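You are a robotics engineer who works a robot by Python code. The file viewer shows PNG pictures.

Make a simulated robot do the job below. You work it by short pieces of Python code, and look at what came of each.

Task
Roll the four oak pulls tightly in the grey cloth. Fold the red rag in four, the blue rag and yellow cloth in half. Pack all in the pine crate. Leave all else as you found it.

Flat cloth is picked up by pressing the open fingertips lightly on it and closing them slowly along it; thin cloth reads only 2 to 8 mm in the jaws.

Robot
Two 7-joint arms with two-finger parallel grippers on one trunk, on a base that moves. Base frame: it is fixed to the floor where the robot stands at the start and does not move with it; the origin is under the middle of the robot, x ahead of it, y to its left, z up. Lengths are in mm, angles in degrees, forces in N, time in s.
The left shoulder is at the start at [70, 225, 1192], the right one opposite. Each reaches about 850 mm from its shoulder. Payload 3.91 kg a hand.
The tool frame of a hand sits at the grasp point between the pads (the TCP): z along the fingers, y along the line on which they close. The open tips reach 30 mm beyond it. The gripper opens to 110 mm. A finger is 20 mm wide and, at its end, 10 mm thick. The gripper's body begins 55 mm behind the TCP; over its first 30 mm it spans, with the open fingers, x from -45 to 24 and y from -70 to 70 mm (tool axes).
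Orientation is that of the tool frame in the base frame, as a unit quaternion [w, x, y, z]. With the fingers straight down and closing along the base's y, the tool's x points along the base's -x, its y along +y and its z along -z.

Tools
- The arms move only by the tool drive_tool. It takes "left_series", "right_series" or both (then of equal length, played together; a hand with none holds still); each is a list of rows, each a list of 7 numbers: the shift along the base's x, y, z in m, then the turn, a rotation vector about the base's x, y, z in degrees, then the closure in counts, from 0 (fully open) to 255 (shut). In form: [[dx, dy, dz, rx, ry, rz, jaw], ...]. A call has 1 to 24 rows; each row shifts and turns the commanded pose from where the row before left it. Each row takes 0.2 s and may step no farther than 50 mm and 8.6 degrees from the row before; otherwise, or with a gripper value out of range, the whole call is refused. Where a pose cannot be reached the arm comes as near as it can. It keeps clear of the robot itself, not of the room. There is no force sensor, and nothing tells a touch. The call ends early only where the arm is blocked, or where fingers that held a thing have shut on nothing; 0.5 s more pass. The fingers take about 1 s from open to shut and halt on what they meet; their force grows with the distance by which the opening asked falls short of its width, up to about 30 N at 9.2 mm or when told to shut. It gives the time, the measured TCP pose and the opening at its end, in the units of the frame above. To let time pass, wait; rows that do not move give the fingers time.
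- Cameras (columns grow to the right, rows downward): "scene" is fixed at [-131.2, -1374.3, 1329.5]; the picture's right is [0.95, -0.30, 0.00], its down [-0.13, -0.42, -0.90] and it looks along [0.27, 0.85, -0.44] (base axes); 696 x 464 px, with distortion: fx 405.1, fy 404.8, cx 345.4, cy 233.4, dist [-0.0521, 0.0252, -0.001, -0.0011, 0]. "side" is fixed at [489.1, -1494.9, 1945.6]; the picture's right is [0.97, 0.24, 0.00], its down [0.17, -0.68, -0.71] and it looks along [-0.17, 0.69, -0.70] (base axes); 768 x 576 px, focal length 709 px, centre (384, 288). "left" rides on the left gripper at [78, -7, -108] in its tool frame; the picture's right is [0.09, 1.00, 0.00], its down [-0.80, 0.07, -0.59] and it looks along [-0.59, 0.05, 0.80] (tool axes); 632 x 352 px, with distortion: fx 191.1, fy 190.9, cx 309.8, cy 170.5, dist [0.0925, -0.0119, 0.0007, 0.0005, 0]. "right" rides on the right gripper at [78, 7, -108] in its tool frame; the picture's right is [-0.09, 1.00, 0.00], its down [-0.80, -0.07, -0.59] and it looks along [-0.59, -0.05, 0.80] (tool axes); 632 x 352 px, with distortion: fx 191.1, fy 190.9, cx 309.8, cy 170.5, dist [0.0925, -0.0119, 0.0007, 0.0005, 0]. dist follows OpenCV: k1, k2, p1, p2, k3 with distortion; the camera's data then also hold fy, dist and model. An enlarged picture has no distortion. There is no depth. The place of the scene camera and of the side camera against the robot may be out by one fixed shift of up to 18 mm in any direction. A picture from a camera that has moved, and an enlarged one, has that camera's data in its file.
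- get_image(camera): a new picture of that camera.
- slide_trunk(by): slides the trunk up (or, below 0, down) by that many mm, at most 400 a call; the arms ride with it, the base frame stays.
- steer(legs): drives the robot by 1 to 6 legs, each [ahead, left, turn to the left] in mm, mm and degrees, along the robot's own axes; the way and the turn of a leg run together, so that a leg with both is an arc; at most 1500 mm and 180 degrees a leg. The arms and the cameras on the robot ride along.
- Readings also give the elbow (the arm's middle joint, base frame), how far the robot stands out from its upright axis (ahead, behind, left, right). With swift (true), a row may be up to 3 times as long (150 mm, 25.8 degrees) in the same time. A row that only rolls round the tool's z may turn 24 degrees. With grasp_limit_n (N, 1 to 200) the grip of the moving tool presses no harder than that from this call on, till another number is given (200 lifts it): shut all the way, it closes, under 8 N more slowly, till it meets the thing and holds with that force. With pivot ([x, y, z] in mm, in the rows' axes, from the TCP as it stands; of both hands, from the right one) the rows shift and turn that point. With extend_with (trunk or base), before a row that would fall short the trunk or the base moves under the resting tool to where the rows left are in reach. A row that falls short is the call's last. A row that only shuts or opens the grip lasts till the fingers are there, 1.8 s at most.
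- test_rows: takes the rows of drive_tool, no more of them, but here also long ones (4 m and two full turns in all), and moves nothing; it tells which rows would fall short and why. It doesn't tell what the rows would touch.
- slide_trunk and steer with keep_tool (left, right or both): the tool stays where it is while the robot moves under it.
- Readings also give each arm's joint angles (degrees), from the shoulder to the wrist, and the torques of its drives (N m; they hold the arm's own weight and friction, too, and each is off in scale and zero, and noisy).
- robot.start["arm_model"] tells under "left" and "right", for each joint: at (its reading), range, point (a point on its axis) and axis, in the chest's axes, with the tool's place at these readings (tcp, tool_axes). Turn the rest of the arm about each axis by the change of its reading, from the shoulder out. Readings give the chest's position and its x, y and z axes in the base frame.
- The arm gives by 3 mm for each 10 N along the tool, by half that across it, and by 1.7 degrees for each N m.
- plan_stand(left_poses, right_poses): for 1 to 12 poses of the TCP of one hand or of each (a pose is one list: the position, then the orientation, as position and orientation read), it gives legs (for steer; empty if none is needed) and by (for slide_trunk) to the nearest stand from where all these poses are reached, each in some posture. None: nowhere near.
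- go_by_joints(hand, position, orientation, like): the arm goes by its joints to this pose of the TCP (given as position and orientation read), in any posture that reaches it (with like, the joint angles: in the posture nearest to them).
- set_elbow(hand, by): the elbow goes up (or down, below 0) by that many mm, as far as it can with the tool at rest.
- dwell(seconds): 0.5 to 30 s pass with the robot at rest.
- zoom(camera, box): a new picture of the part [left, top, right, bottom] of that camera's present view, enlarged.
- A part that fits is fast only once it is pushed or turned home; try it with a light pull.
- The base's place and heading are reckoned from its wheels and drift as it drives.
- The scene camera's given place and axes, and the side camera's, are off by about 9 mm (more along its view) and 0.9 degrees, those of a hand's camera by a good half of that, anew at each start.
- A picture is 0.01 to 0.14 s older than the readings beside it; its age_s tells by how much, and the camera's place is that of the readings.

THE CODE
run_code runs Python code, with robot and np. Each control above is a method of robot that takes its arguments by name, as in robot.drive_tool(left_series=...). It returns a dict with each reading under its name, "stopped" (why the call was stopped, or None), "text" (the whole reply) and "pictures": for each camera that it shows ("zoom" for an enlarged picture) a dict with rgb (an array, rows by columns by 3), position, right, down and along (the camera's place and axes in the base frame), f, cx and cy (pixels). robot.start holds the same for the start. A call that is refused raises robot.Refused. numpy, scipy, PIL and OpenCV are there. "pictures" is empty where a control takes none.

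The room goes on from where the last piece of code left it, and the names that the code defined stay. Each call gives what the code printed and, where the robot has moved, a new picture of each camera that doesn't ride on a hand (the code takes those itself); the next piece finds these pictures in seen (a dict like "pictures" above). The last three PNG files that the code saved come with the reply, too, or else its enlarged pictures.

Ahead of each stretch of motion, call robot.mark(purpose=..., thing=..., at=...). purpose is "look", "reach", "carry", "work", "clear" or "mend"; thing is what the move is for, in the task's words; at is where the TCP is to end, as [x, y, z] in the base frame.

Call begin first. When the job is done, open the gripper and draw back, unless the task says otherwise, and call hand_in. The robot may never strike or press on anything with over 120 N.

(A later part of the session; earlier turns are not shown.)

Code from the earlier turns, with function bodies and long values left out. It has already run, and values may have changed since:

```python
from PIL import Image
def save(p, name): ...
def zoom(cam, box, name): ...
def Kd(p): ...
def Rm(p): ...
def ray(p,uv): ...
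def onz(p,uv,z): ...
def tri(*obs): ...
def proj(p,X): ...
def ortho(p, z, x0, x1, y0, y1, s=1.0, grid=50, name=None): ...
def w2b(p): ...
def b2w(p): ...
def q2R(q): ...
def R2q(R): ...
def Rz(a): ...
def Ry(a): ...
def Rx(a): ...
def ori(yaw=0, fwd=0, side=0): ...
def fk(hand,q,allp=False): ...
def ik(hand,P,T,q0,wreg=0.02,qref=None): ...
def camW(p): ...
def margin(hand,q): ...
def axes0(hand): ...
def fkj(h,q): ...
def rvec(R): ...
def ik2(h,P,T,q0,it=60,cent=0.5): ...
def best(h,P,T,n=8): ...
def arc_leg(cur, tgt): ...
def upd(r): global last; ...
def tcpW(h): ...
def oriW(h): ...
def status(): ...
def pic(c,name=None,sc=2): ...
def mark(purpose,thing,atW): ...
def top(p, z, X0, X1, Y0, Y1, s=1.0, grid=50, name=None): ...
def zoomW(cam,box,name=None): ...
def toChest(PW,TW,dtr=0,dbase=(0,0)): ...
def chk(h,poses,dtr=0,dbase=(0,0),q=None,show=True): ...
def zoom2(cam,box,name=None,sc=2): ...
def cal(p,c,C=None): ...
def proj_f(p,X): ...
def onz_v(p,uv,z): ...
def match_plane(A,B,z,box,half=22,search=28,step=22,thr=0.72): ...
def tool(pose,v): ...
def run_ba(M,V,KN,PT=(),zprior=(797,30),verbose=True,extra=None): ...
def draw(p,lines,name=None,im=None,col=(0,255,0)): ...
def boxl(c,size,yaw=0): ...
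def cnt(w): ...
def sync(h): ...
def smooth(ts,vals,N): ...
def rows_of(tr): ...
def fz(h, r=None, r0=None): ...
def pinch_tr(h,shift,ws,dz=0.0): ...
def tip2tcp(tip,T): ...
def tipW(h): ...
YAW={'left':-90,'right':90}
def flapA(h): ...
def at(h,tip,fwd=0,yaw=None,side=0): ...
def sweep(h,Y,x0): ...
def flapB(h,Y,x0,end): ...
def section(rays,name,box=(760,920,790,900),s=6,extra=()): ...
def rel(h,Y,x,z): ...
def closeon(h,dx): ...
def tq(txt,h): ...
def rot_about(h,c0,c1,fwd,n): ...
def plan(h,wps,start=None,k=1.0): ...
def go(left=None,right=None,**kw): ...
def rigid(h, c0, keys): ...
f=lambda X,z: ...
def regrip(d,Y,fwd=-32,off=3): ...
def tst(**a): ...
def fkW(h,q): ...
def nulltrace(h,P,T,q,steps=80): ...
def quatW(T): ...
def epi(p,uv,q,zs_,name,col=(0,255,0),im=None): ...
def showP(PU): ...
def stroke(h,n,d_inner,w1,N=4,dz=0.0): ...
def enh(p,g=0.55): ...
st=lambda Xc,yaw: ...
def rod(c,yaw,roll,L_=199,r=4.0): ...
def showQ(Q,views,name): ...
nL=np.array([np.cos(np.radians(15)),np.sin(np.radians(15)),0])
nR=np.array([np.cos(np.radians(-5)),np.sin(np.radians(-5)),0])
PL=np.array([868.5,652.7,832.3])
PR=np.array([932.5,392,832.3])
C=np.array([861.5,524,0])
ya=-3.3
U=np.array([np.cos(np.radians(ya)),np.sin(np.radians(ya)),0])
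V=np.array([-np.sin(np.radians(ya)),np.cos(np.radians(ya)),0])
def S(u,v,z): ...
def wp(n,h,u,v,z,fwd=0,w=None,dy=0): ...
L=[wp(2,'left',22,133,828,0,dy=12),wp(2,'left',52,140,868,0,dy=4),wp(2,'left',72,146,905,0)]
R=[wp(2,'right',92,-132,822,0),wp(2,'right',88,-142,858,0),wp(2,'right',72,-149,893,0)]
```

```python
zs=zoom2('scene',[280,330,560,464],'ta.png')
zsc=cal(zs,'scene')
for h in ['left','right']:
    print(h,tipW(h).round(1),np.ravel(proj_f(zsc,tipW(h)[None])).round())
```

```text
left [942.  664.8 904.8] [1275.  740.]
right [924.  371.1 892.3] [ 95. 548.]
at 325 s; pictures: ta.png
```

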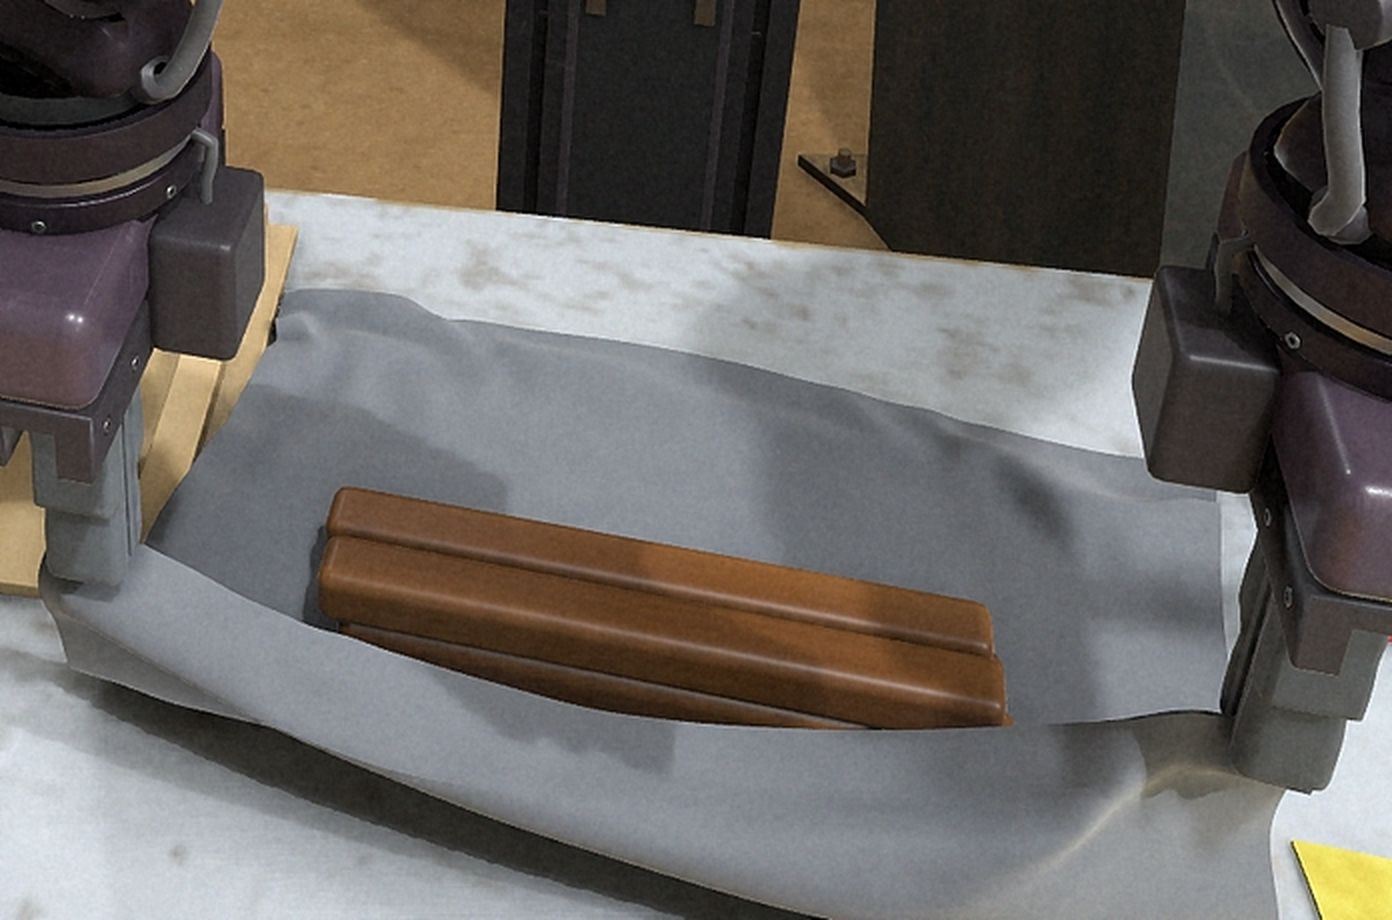

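```python
zr2=zoom2('right',[260,110,380,200],None);zrc=cal(zr2,'right')
im=enh(zr2,1.8) if False else np.clip(zr2['rgb'].astype(float)*2.0,0,255).astype(np.uint8)
for uv,col in [((230,592),(0,255,0)),((350,632),(255,0,0)),((520,692),(0,255,255)),((690,724),(255,255,0))]:
    im=epi(zsc,uv,zrc,[840,850,860,870,880,890,900],None,col,im)
Image.fromarray(im).save('ta.png')
zl2=zoom2('left',[240,110,360,200],None);zlc=cal(zl2,'left')
im=np.clip(zl2['rgb'].astype(float)*1.8,0,255).astype(np.uint8)
for uv,col in [((1150,714),(0,255,0)),((1020,724),(255,0,0)),((860,728),(0,255,255)),((690,724),(255,255,0))]:
    im=epi(zsc,uv,zlc,[840,850,860,870,880,890,900],None,col,im)
Image.fromarray(im).save('tb.png')
```

```text
at 325 s; pictures: ta.png, tb.png
```

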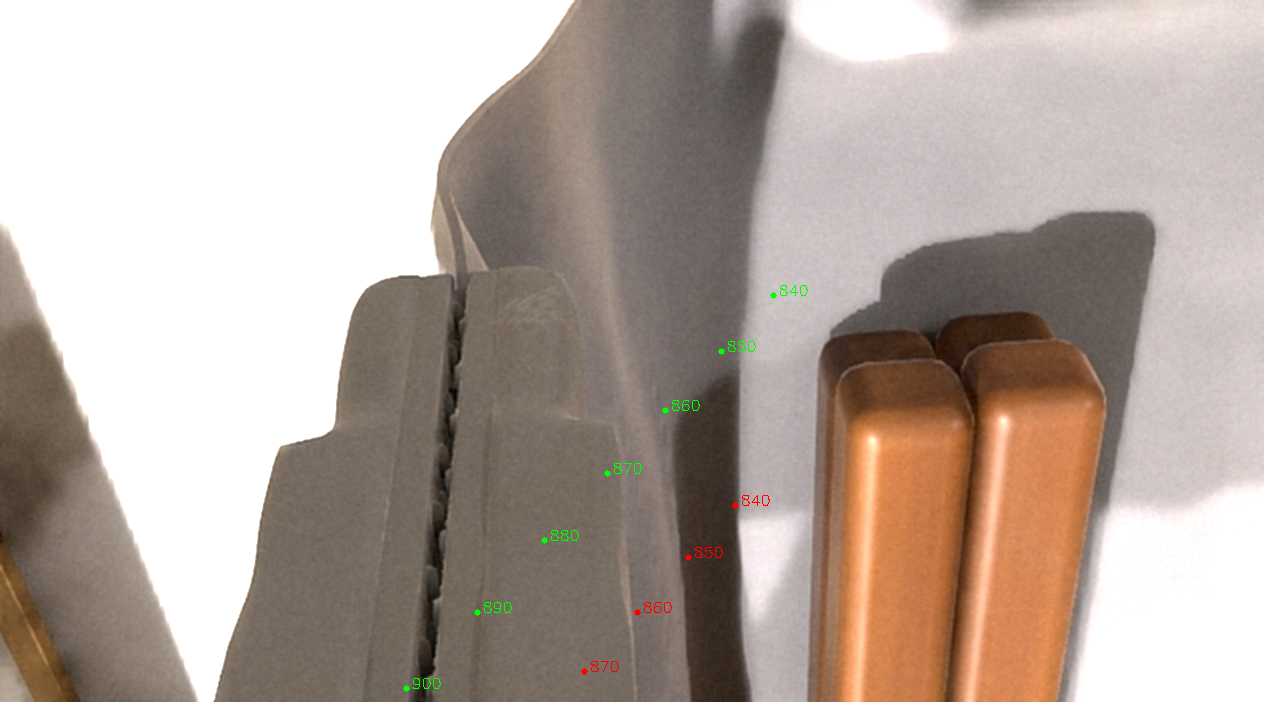

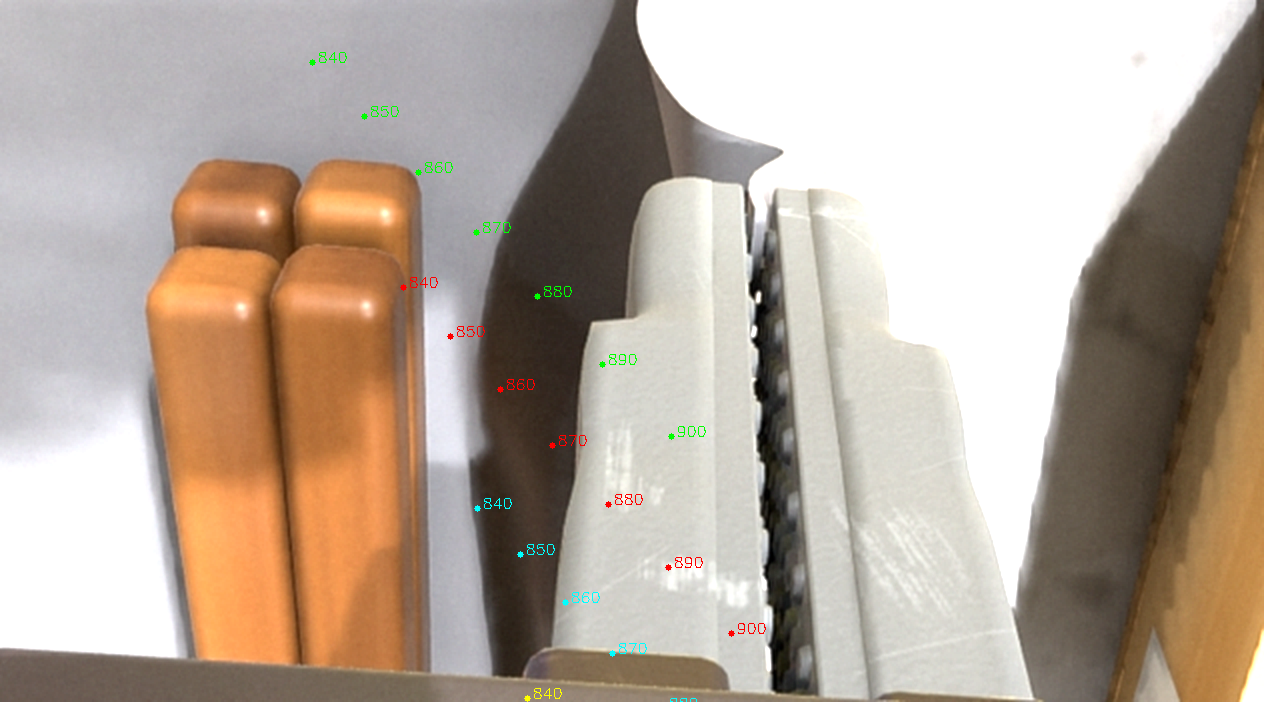

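```python
L=[wp(1,'left',42,148,921,0),wp(1,'left',2,149,922,0),wp(1,'left',-33,150,907,4),wp(1,'left',-54,150,882,9),wp(1,'left',-62,150,856,14),wp(1,'left',-58,150,834,18)]
R=[wp(1,'right',42,-152,907,0),wp(1,'right',4,-153,908,0),wp(1,'right',-26,-154,895,4),wp(1,'right',-43,-154,873,9),wp(1,'right',-48,-154,852,14),wp(1,'right',-45,-154,835,18)]
print(tst(left=L,right=R))
mark('work','grey cloth',L[-1][1])
r=go(left=L,right=R)
zl2=zoom2('left',[180,60,460,220],'ta.png')
zr2=zoom2('right',[160,60,440,220],'tb.png')
zs=zoom2('scene',[280,330,540,464],'tc.png')
```

```text
every row is in reach
left t 327.3 [803.6 676.1 863. ] off [ 0.6 -1.   0.5] rot [ 0.1  0.3 -0. ] w 1.6 q [77, 43, -121, 113, -46, -40, 57] tq [13.32, 1.82, 7.5, 3.21, 0.28, -0.35, -0.05]
right t 327.3 [797.4 372.8 862.6] off [-1.1 -0.  -0.9] rot [-0.2  0.3  0.1] w 0.0 q [80, 37, -126, 113, -46, -39, 70] tq [18.28, 0.87, 6.07, 4.32, 0.16, -0.33, 0.03]
at 327 s; pictures: scene, side, ta.png, tb.png, tc.png
```

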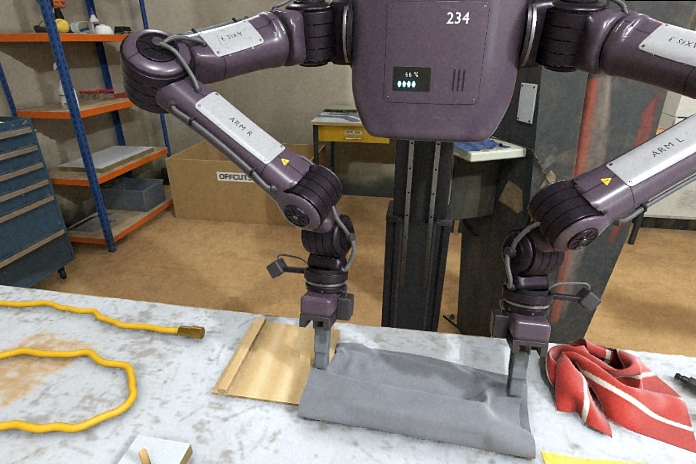

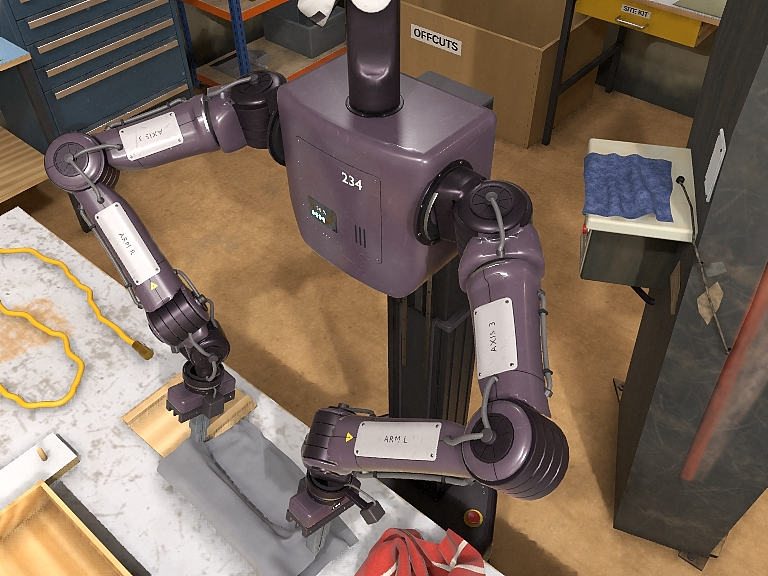

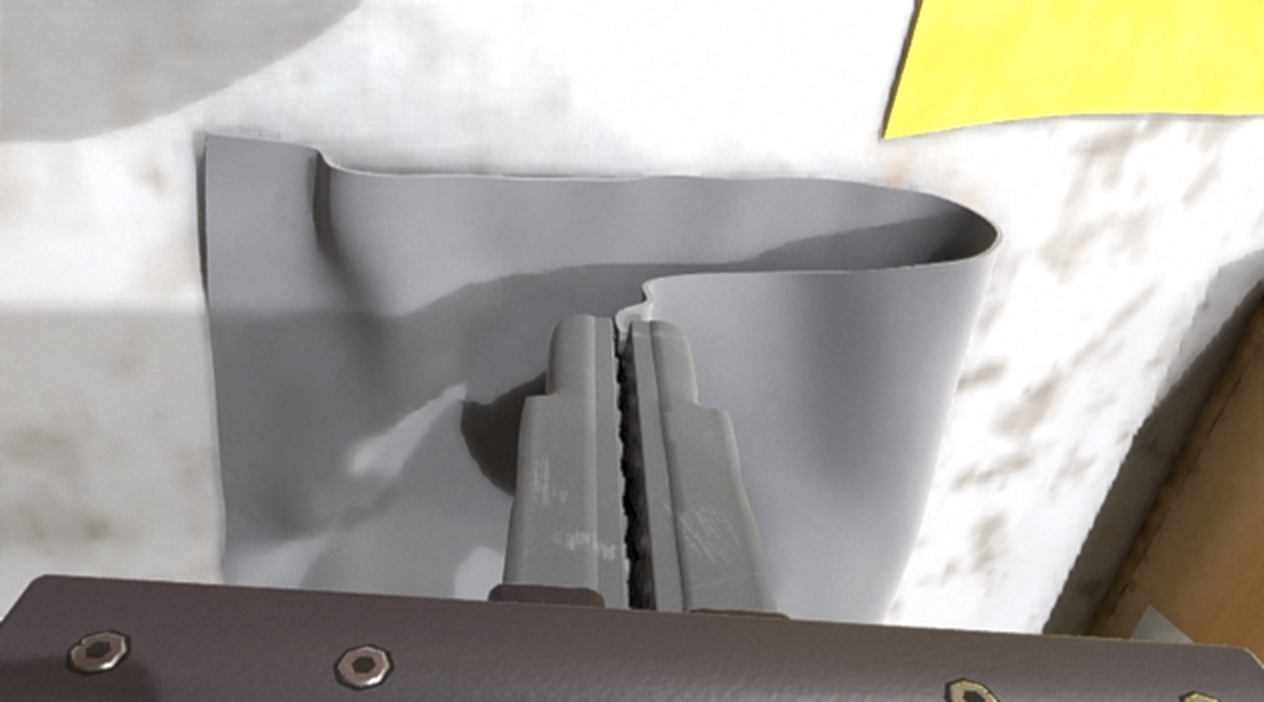

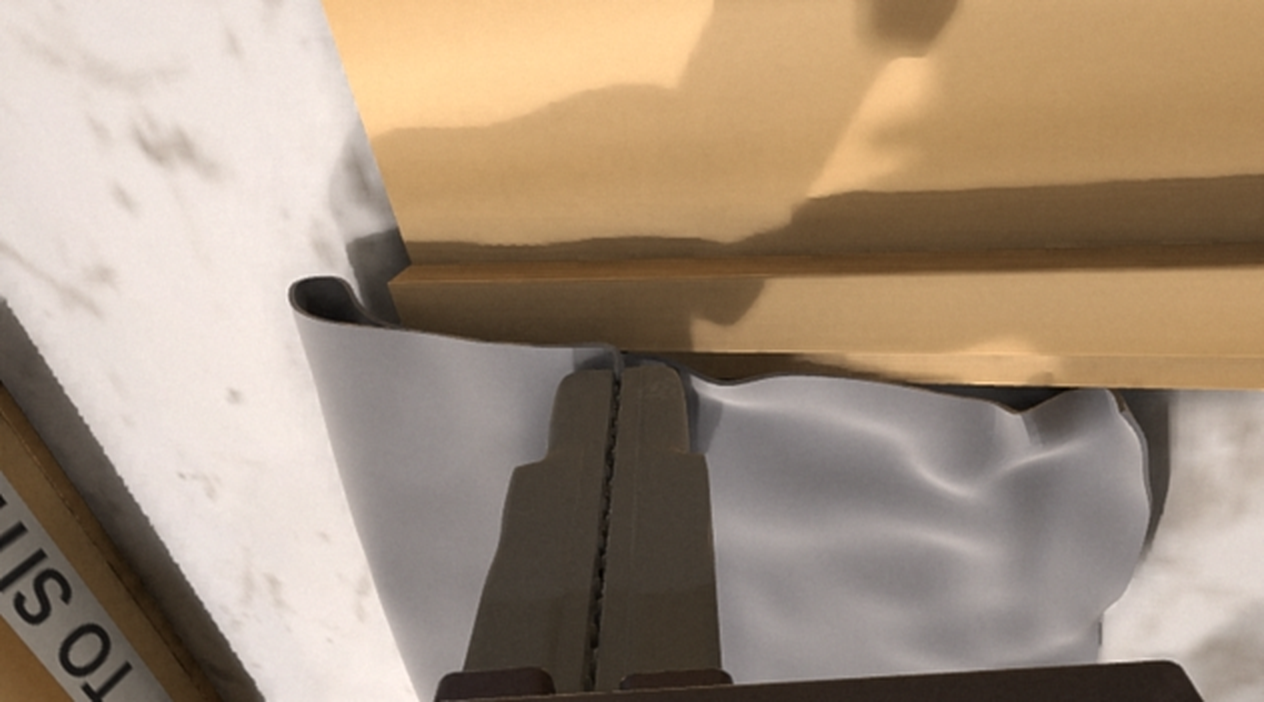

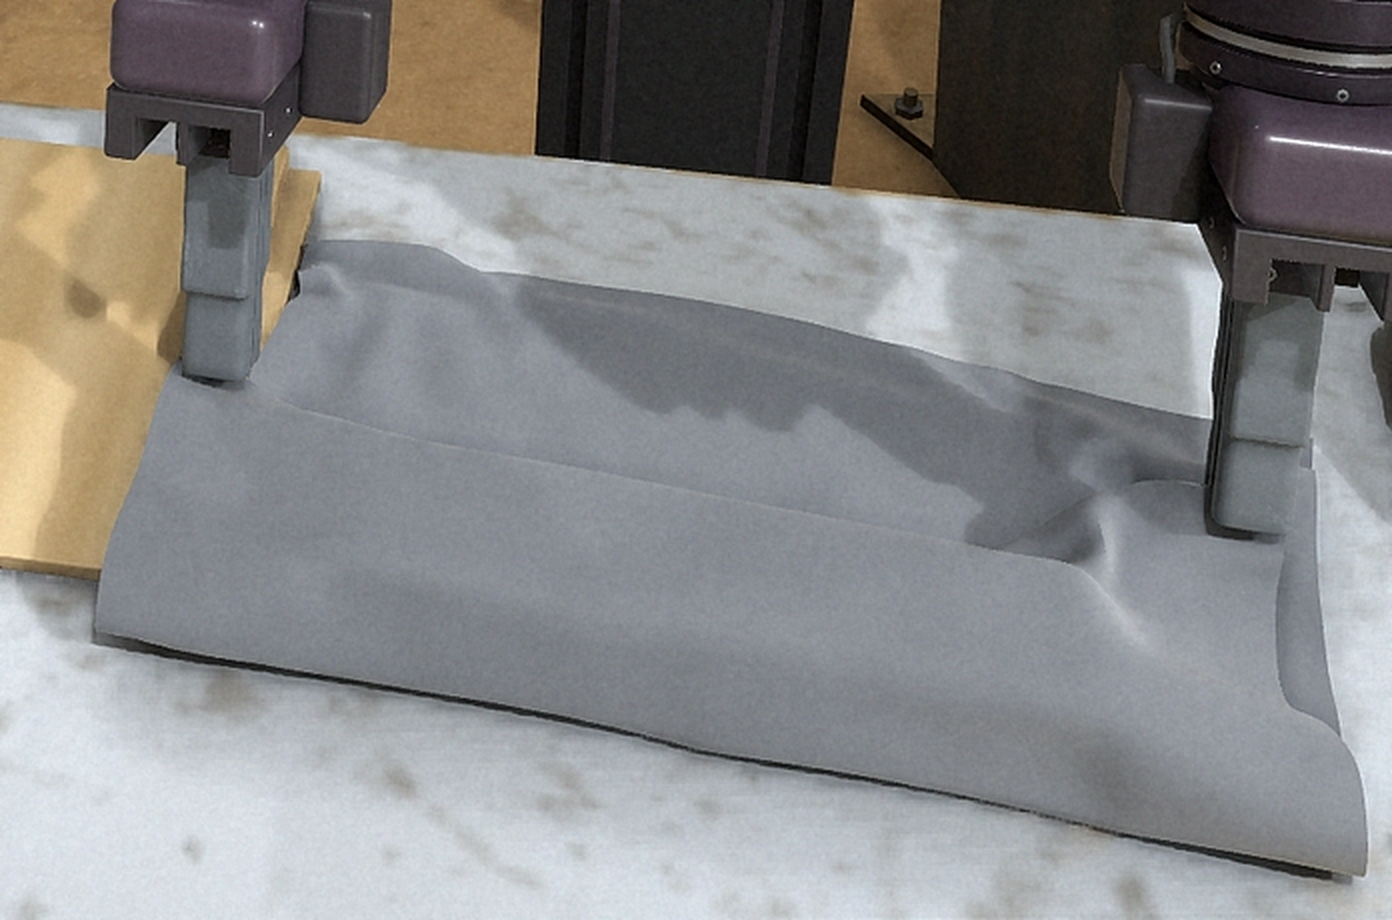

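```python
z2=zoom2('side',[130,400,370,576],'ta.png');z2c=cal(z2,'side');zsc=cal(zs,'scene')
a=top(z2c,802,700,960,340,720,s=3,grid=20,name='tb.png')
b=top(zsc,802,700,960,340,720,s=3,grid=20,name='tc.png')
```

```text
at 327 s; pictures: ta.png, tb.png, tc.png
```

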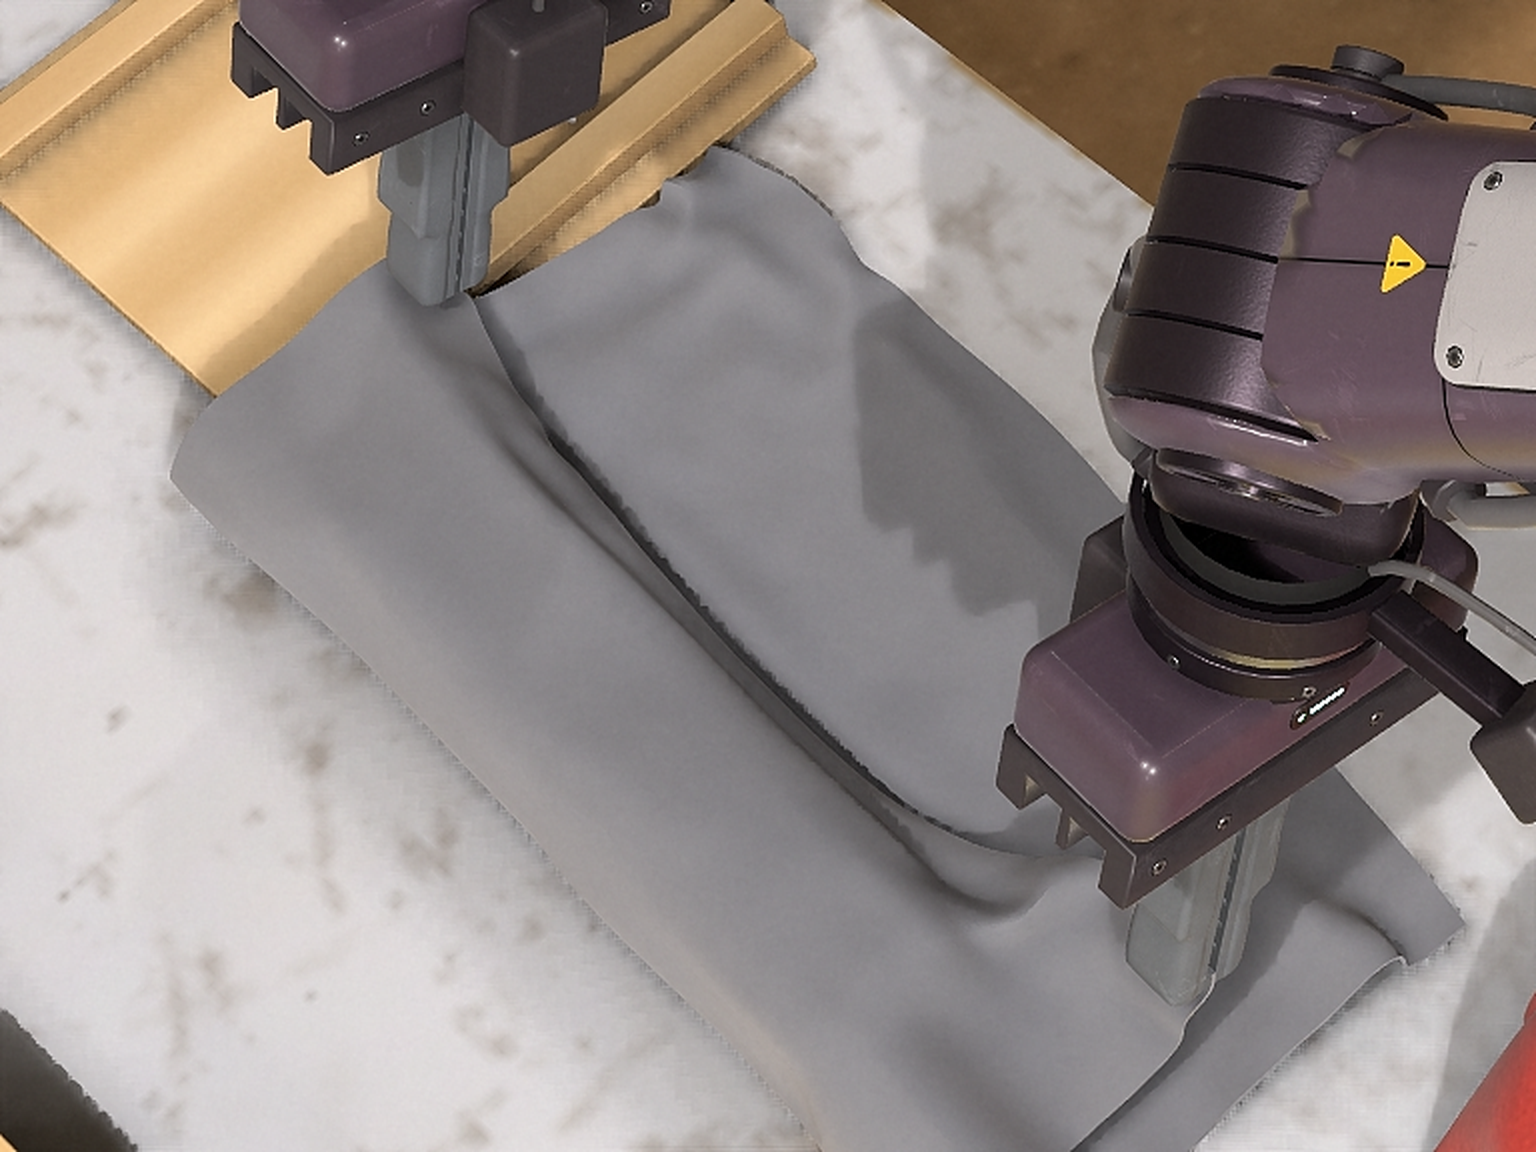

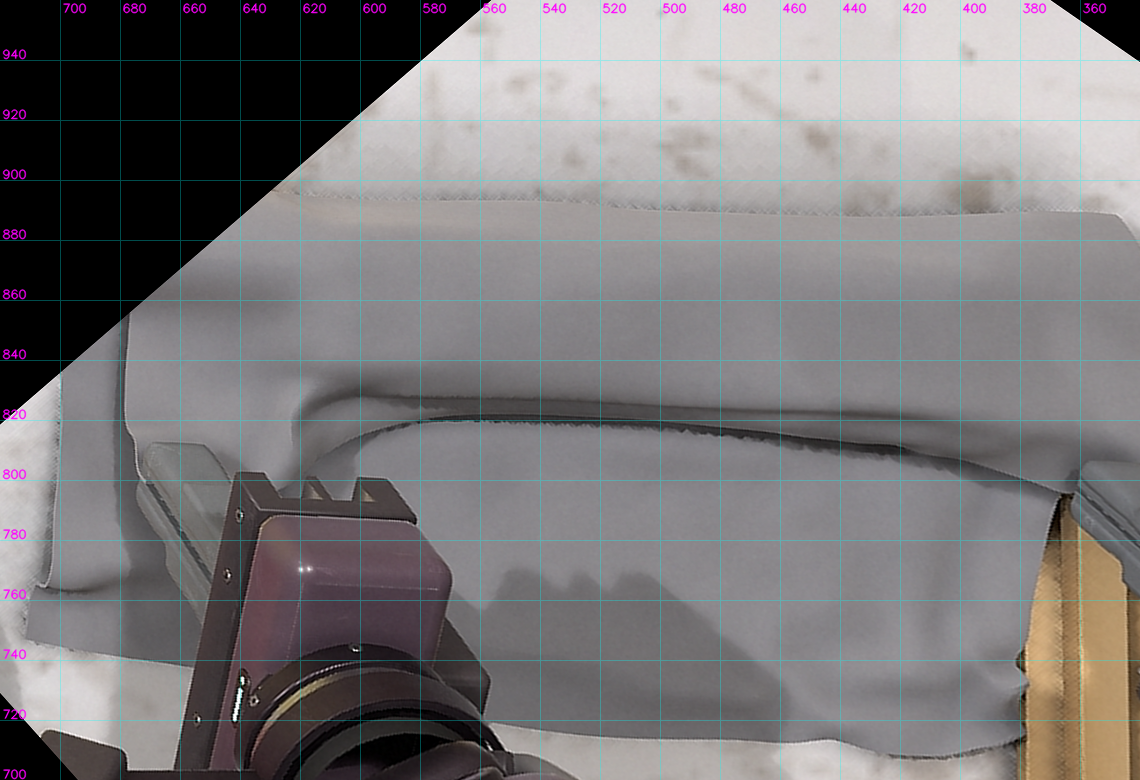

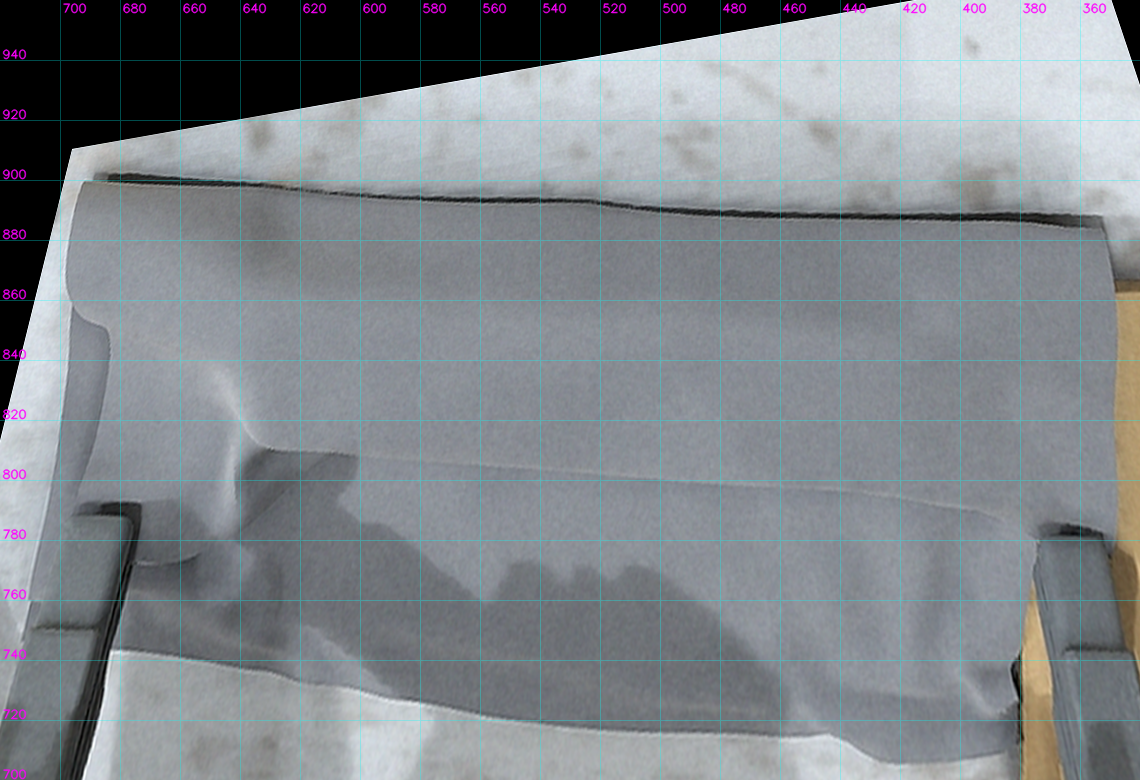

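```python
L=[wp(1,'left',-53,150,821,18),wp(2,'left',-42,149,808,18)]
R=[wp(1,'right',-42,-152,828,18),wp(2,'right',-36,-149,821,18)]
mark('work','grey cloth',L[-1][1])
r=go(left=L,right=R)
zl2=zoom2('left',[180,60,460,220],'ta.png')
zs=zoom2('scene',[280,330,540,464],'tb.png')
z2=zoom2('side',[130,400,370,576],'tc.png')
```

```text
left t 328.4 [819.7 673.6 836.8] off [ 0.9 -1.5  0.3] rot [ 0.1  0.3 -0.1] w 1.6 q [74, 40, -121, 106, -42, -38, 54] tq [14.03, 1.9, 7.98, 2.74, 0.32, -0.44, 0.05]
right t 328.4 [805.8 377.2 848.4] off [-1.9 -0.2 -1.1] rot [-0.1 -0.1  0.1] w 0.0 q [78, 35, -126, 109, -44, -39, 68] tq [18.25, 0.41, 5.94, 3.44, 0.39, -0.32, -0.08]
at 329 s; pictures: scene, side, ta.png, tb.png, tc.png
```

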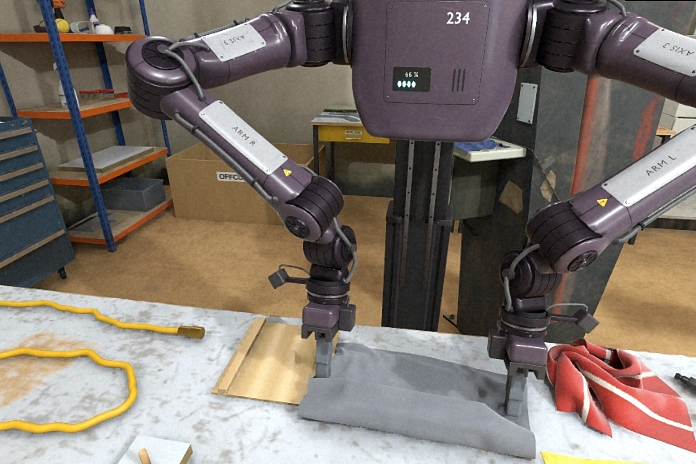

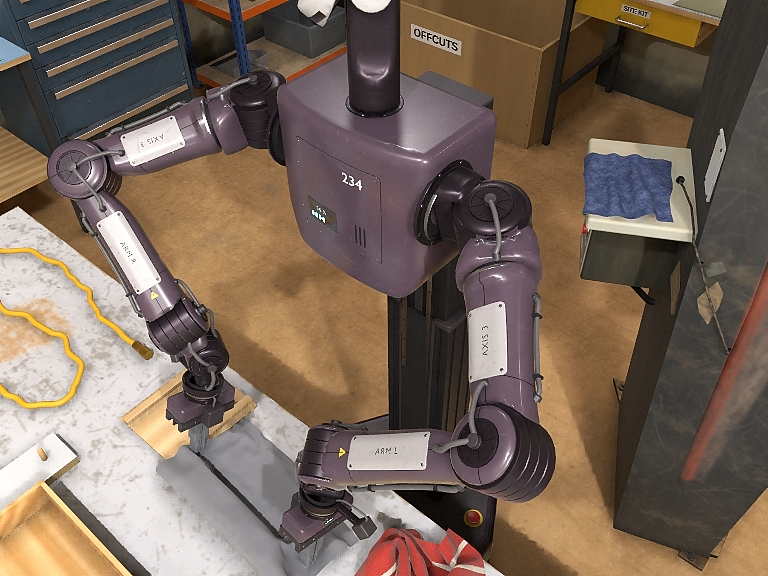

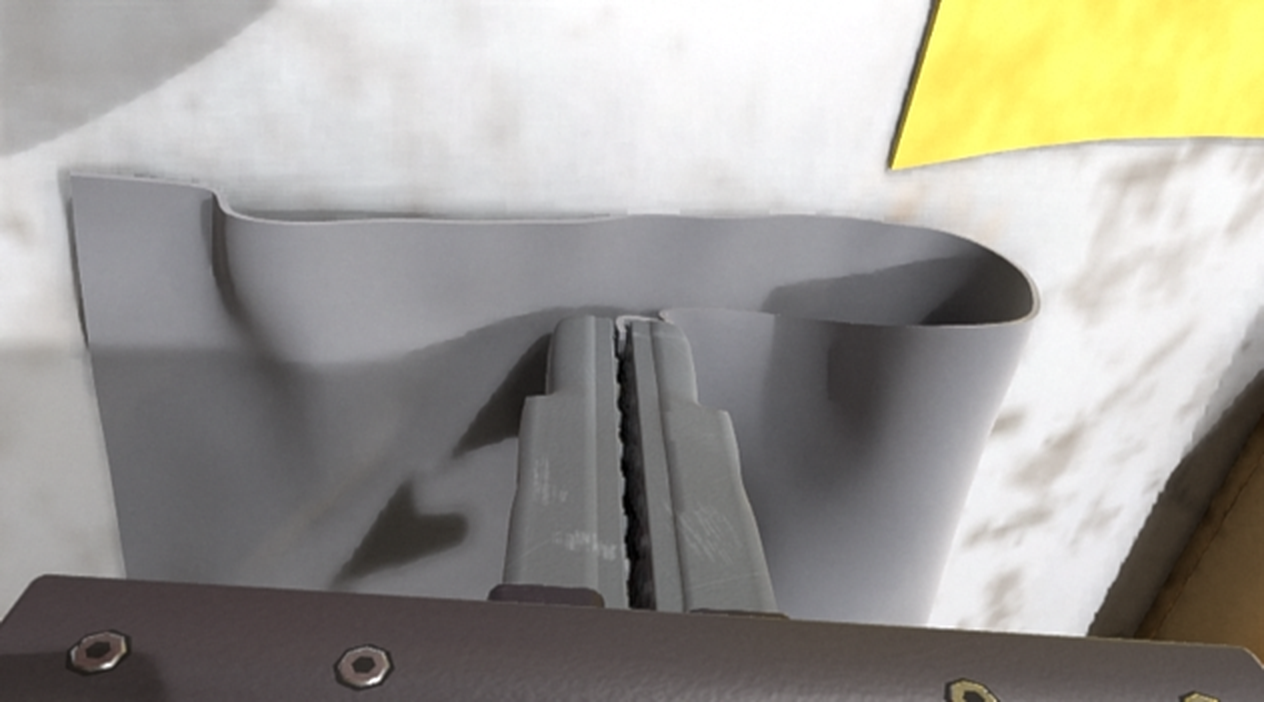

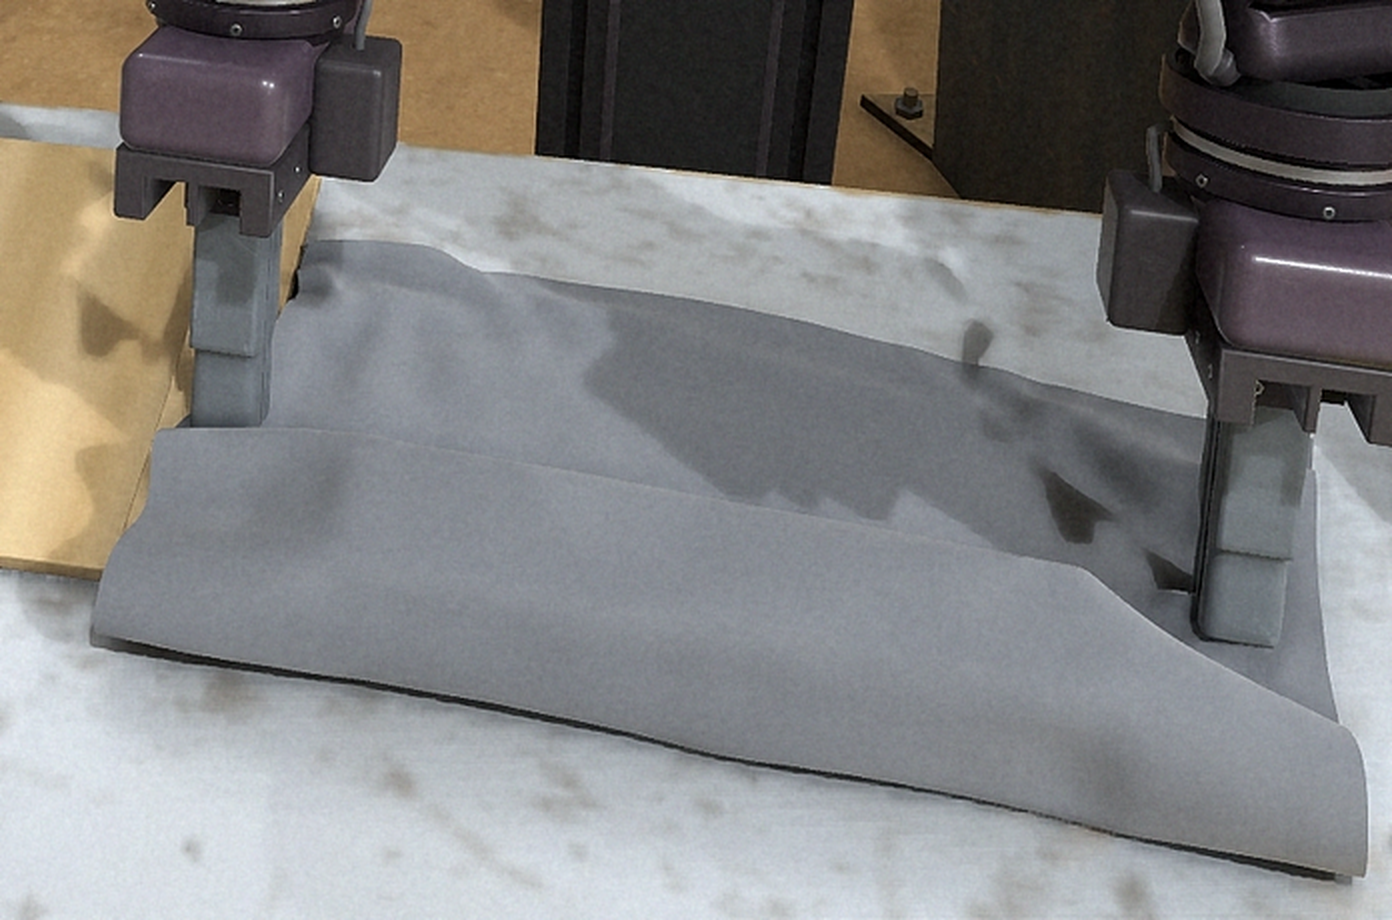

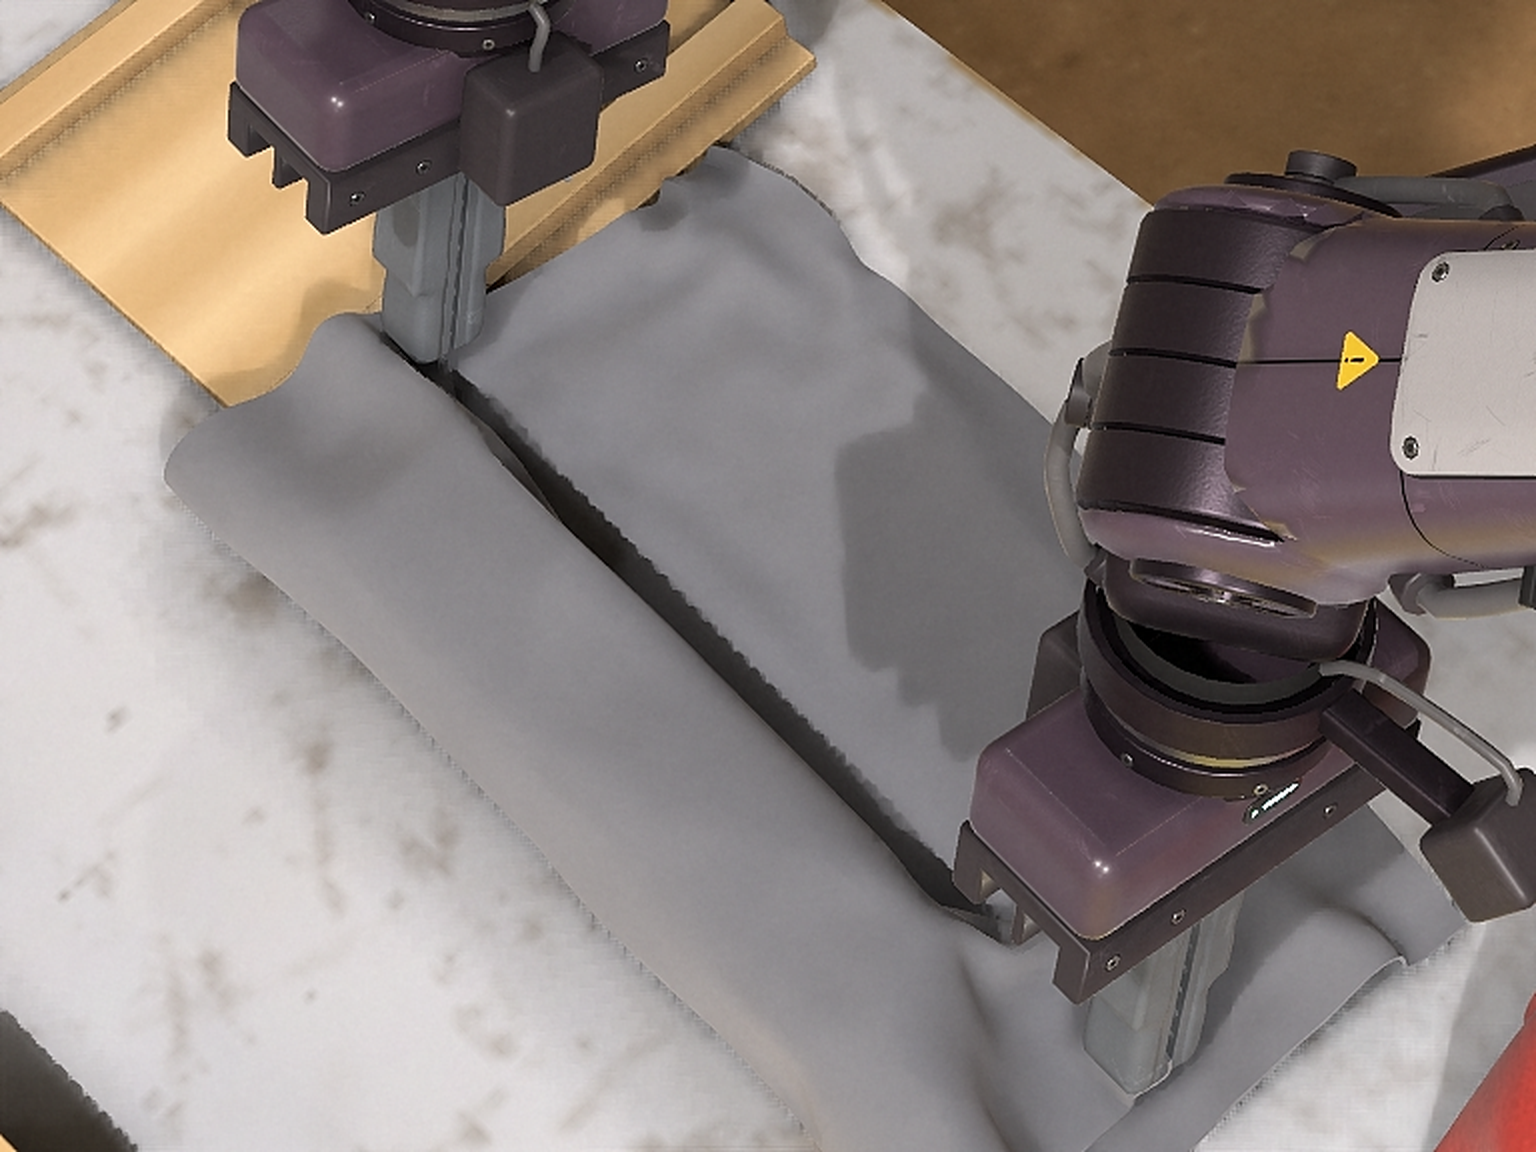

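```python
L=[wp(1,'left',-28,148,808,18),wp(1,'left',-31,148,808,18,w=10),wp(1,'left',-36,148,809,18,w=18),wp(1,'left',-50,146,835,14,w=22),wp(2,'left',-100,132,850,4,w=22,dy=-4),wp(2,'left',-129,124,838,0,w=22,dy=-6)]
R=[wp(1,'right',-29,-148,821,18),wp(1,'right',-32,-148,821,18,w=10),wp(1,'right',-37,-148,822,18,w=18),wp(1,'right',-52,-144,845,14,w=22),wp(2,'right',-112,-126,853,4,w=22),wp(2,'right',-148,-118,838,0,w=22)]
print(tst(left=L,right=R))
mark('reach','grey cloth',L[-1][1])
r=go(left=L,right=R)
zl=zoom2('left',[180,40,460,220],'ta.png')
zr=zoom2('right',[160,40,440,220],'tb.png')
zs=zoom2('scene',[280,310,540,464],'tc.png')
```

```text
every row is in reach
left t 330.8 [739.9 654.1 868.8] off [ 0.  -1.1  0.8] rot [-0.1 -0.1  0.2] w 21.6 q [77, 38, -118, 114, -60, -24, 63] tq [12.97, 0.19, 7.89, 2.9, 0.04, -0.13, 0.08]
right t 330.8 [705.6 414.9 867.7] off [-1.3  0.2 -0.3] rot [-0.2  0.2 -0.2] w 22.0 q [76, 29, -119, 115, -61, -26, 85] tq [17.48, 0.75, 6.01, 4.55, -0.06, 0.2, -0.14]
at 331 s; pictures: scene, side, ta.png, tb.png, tc.png
```

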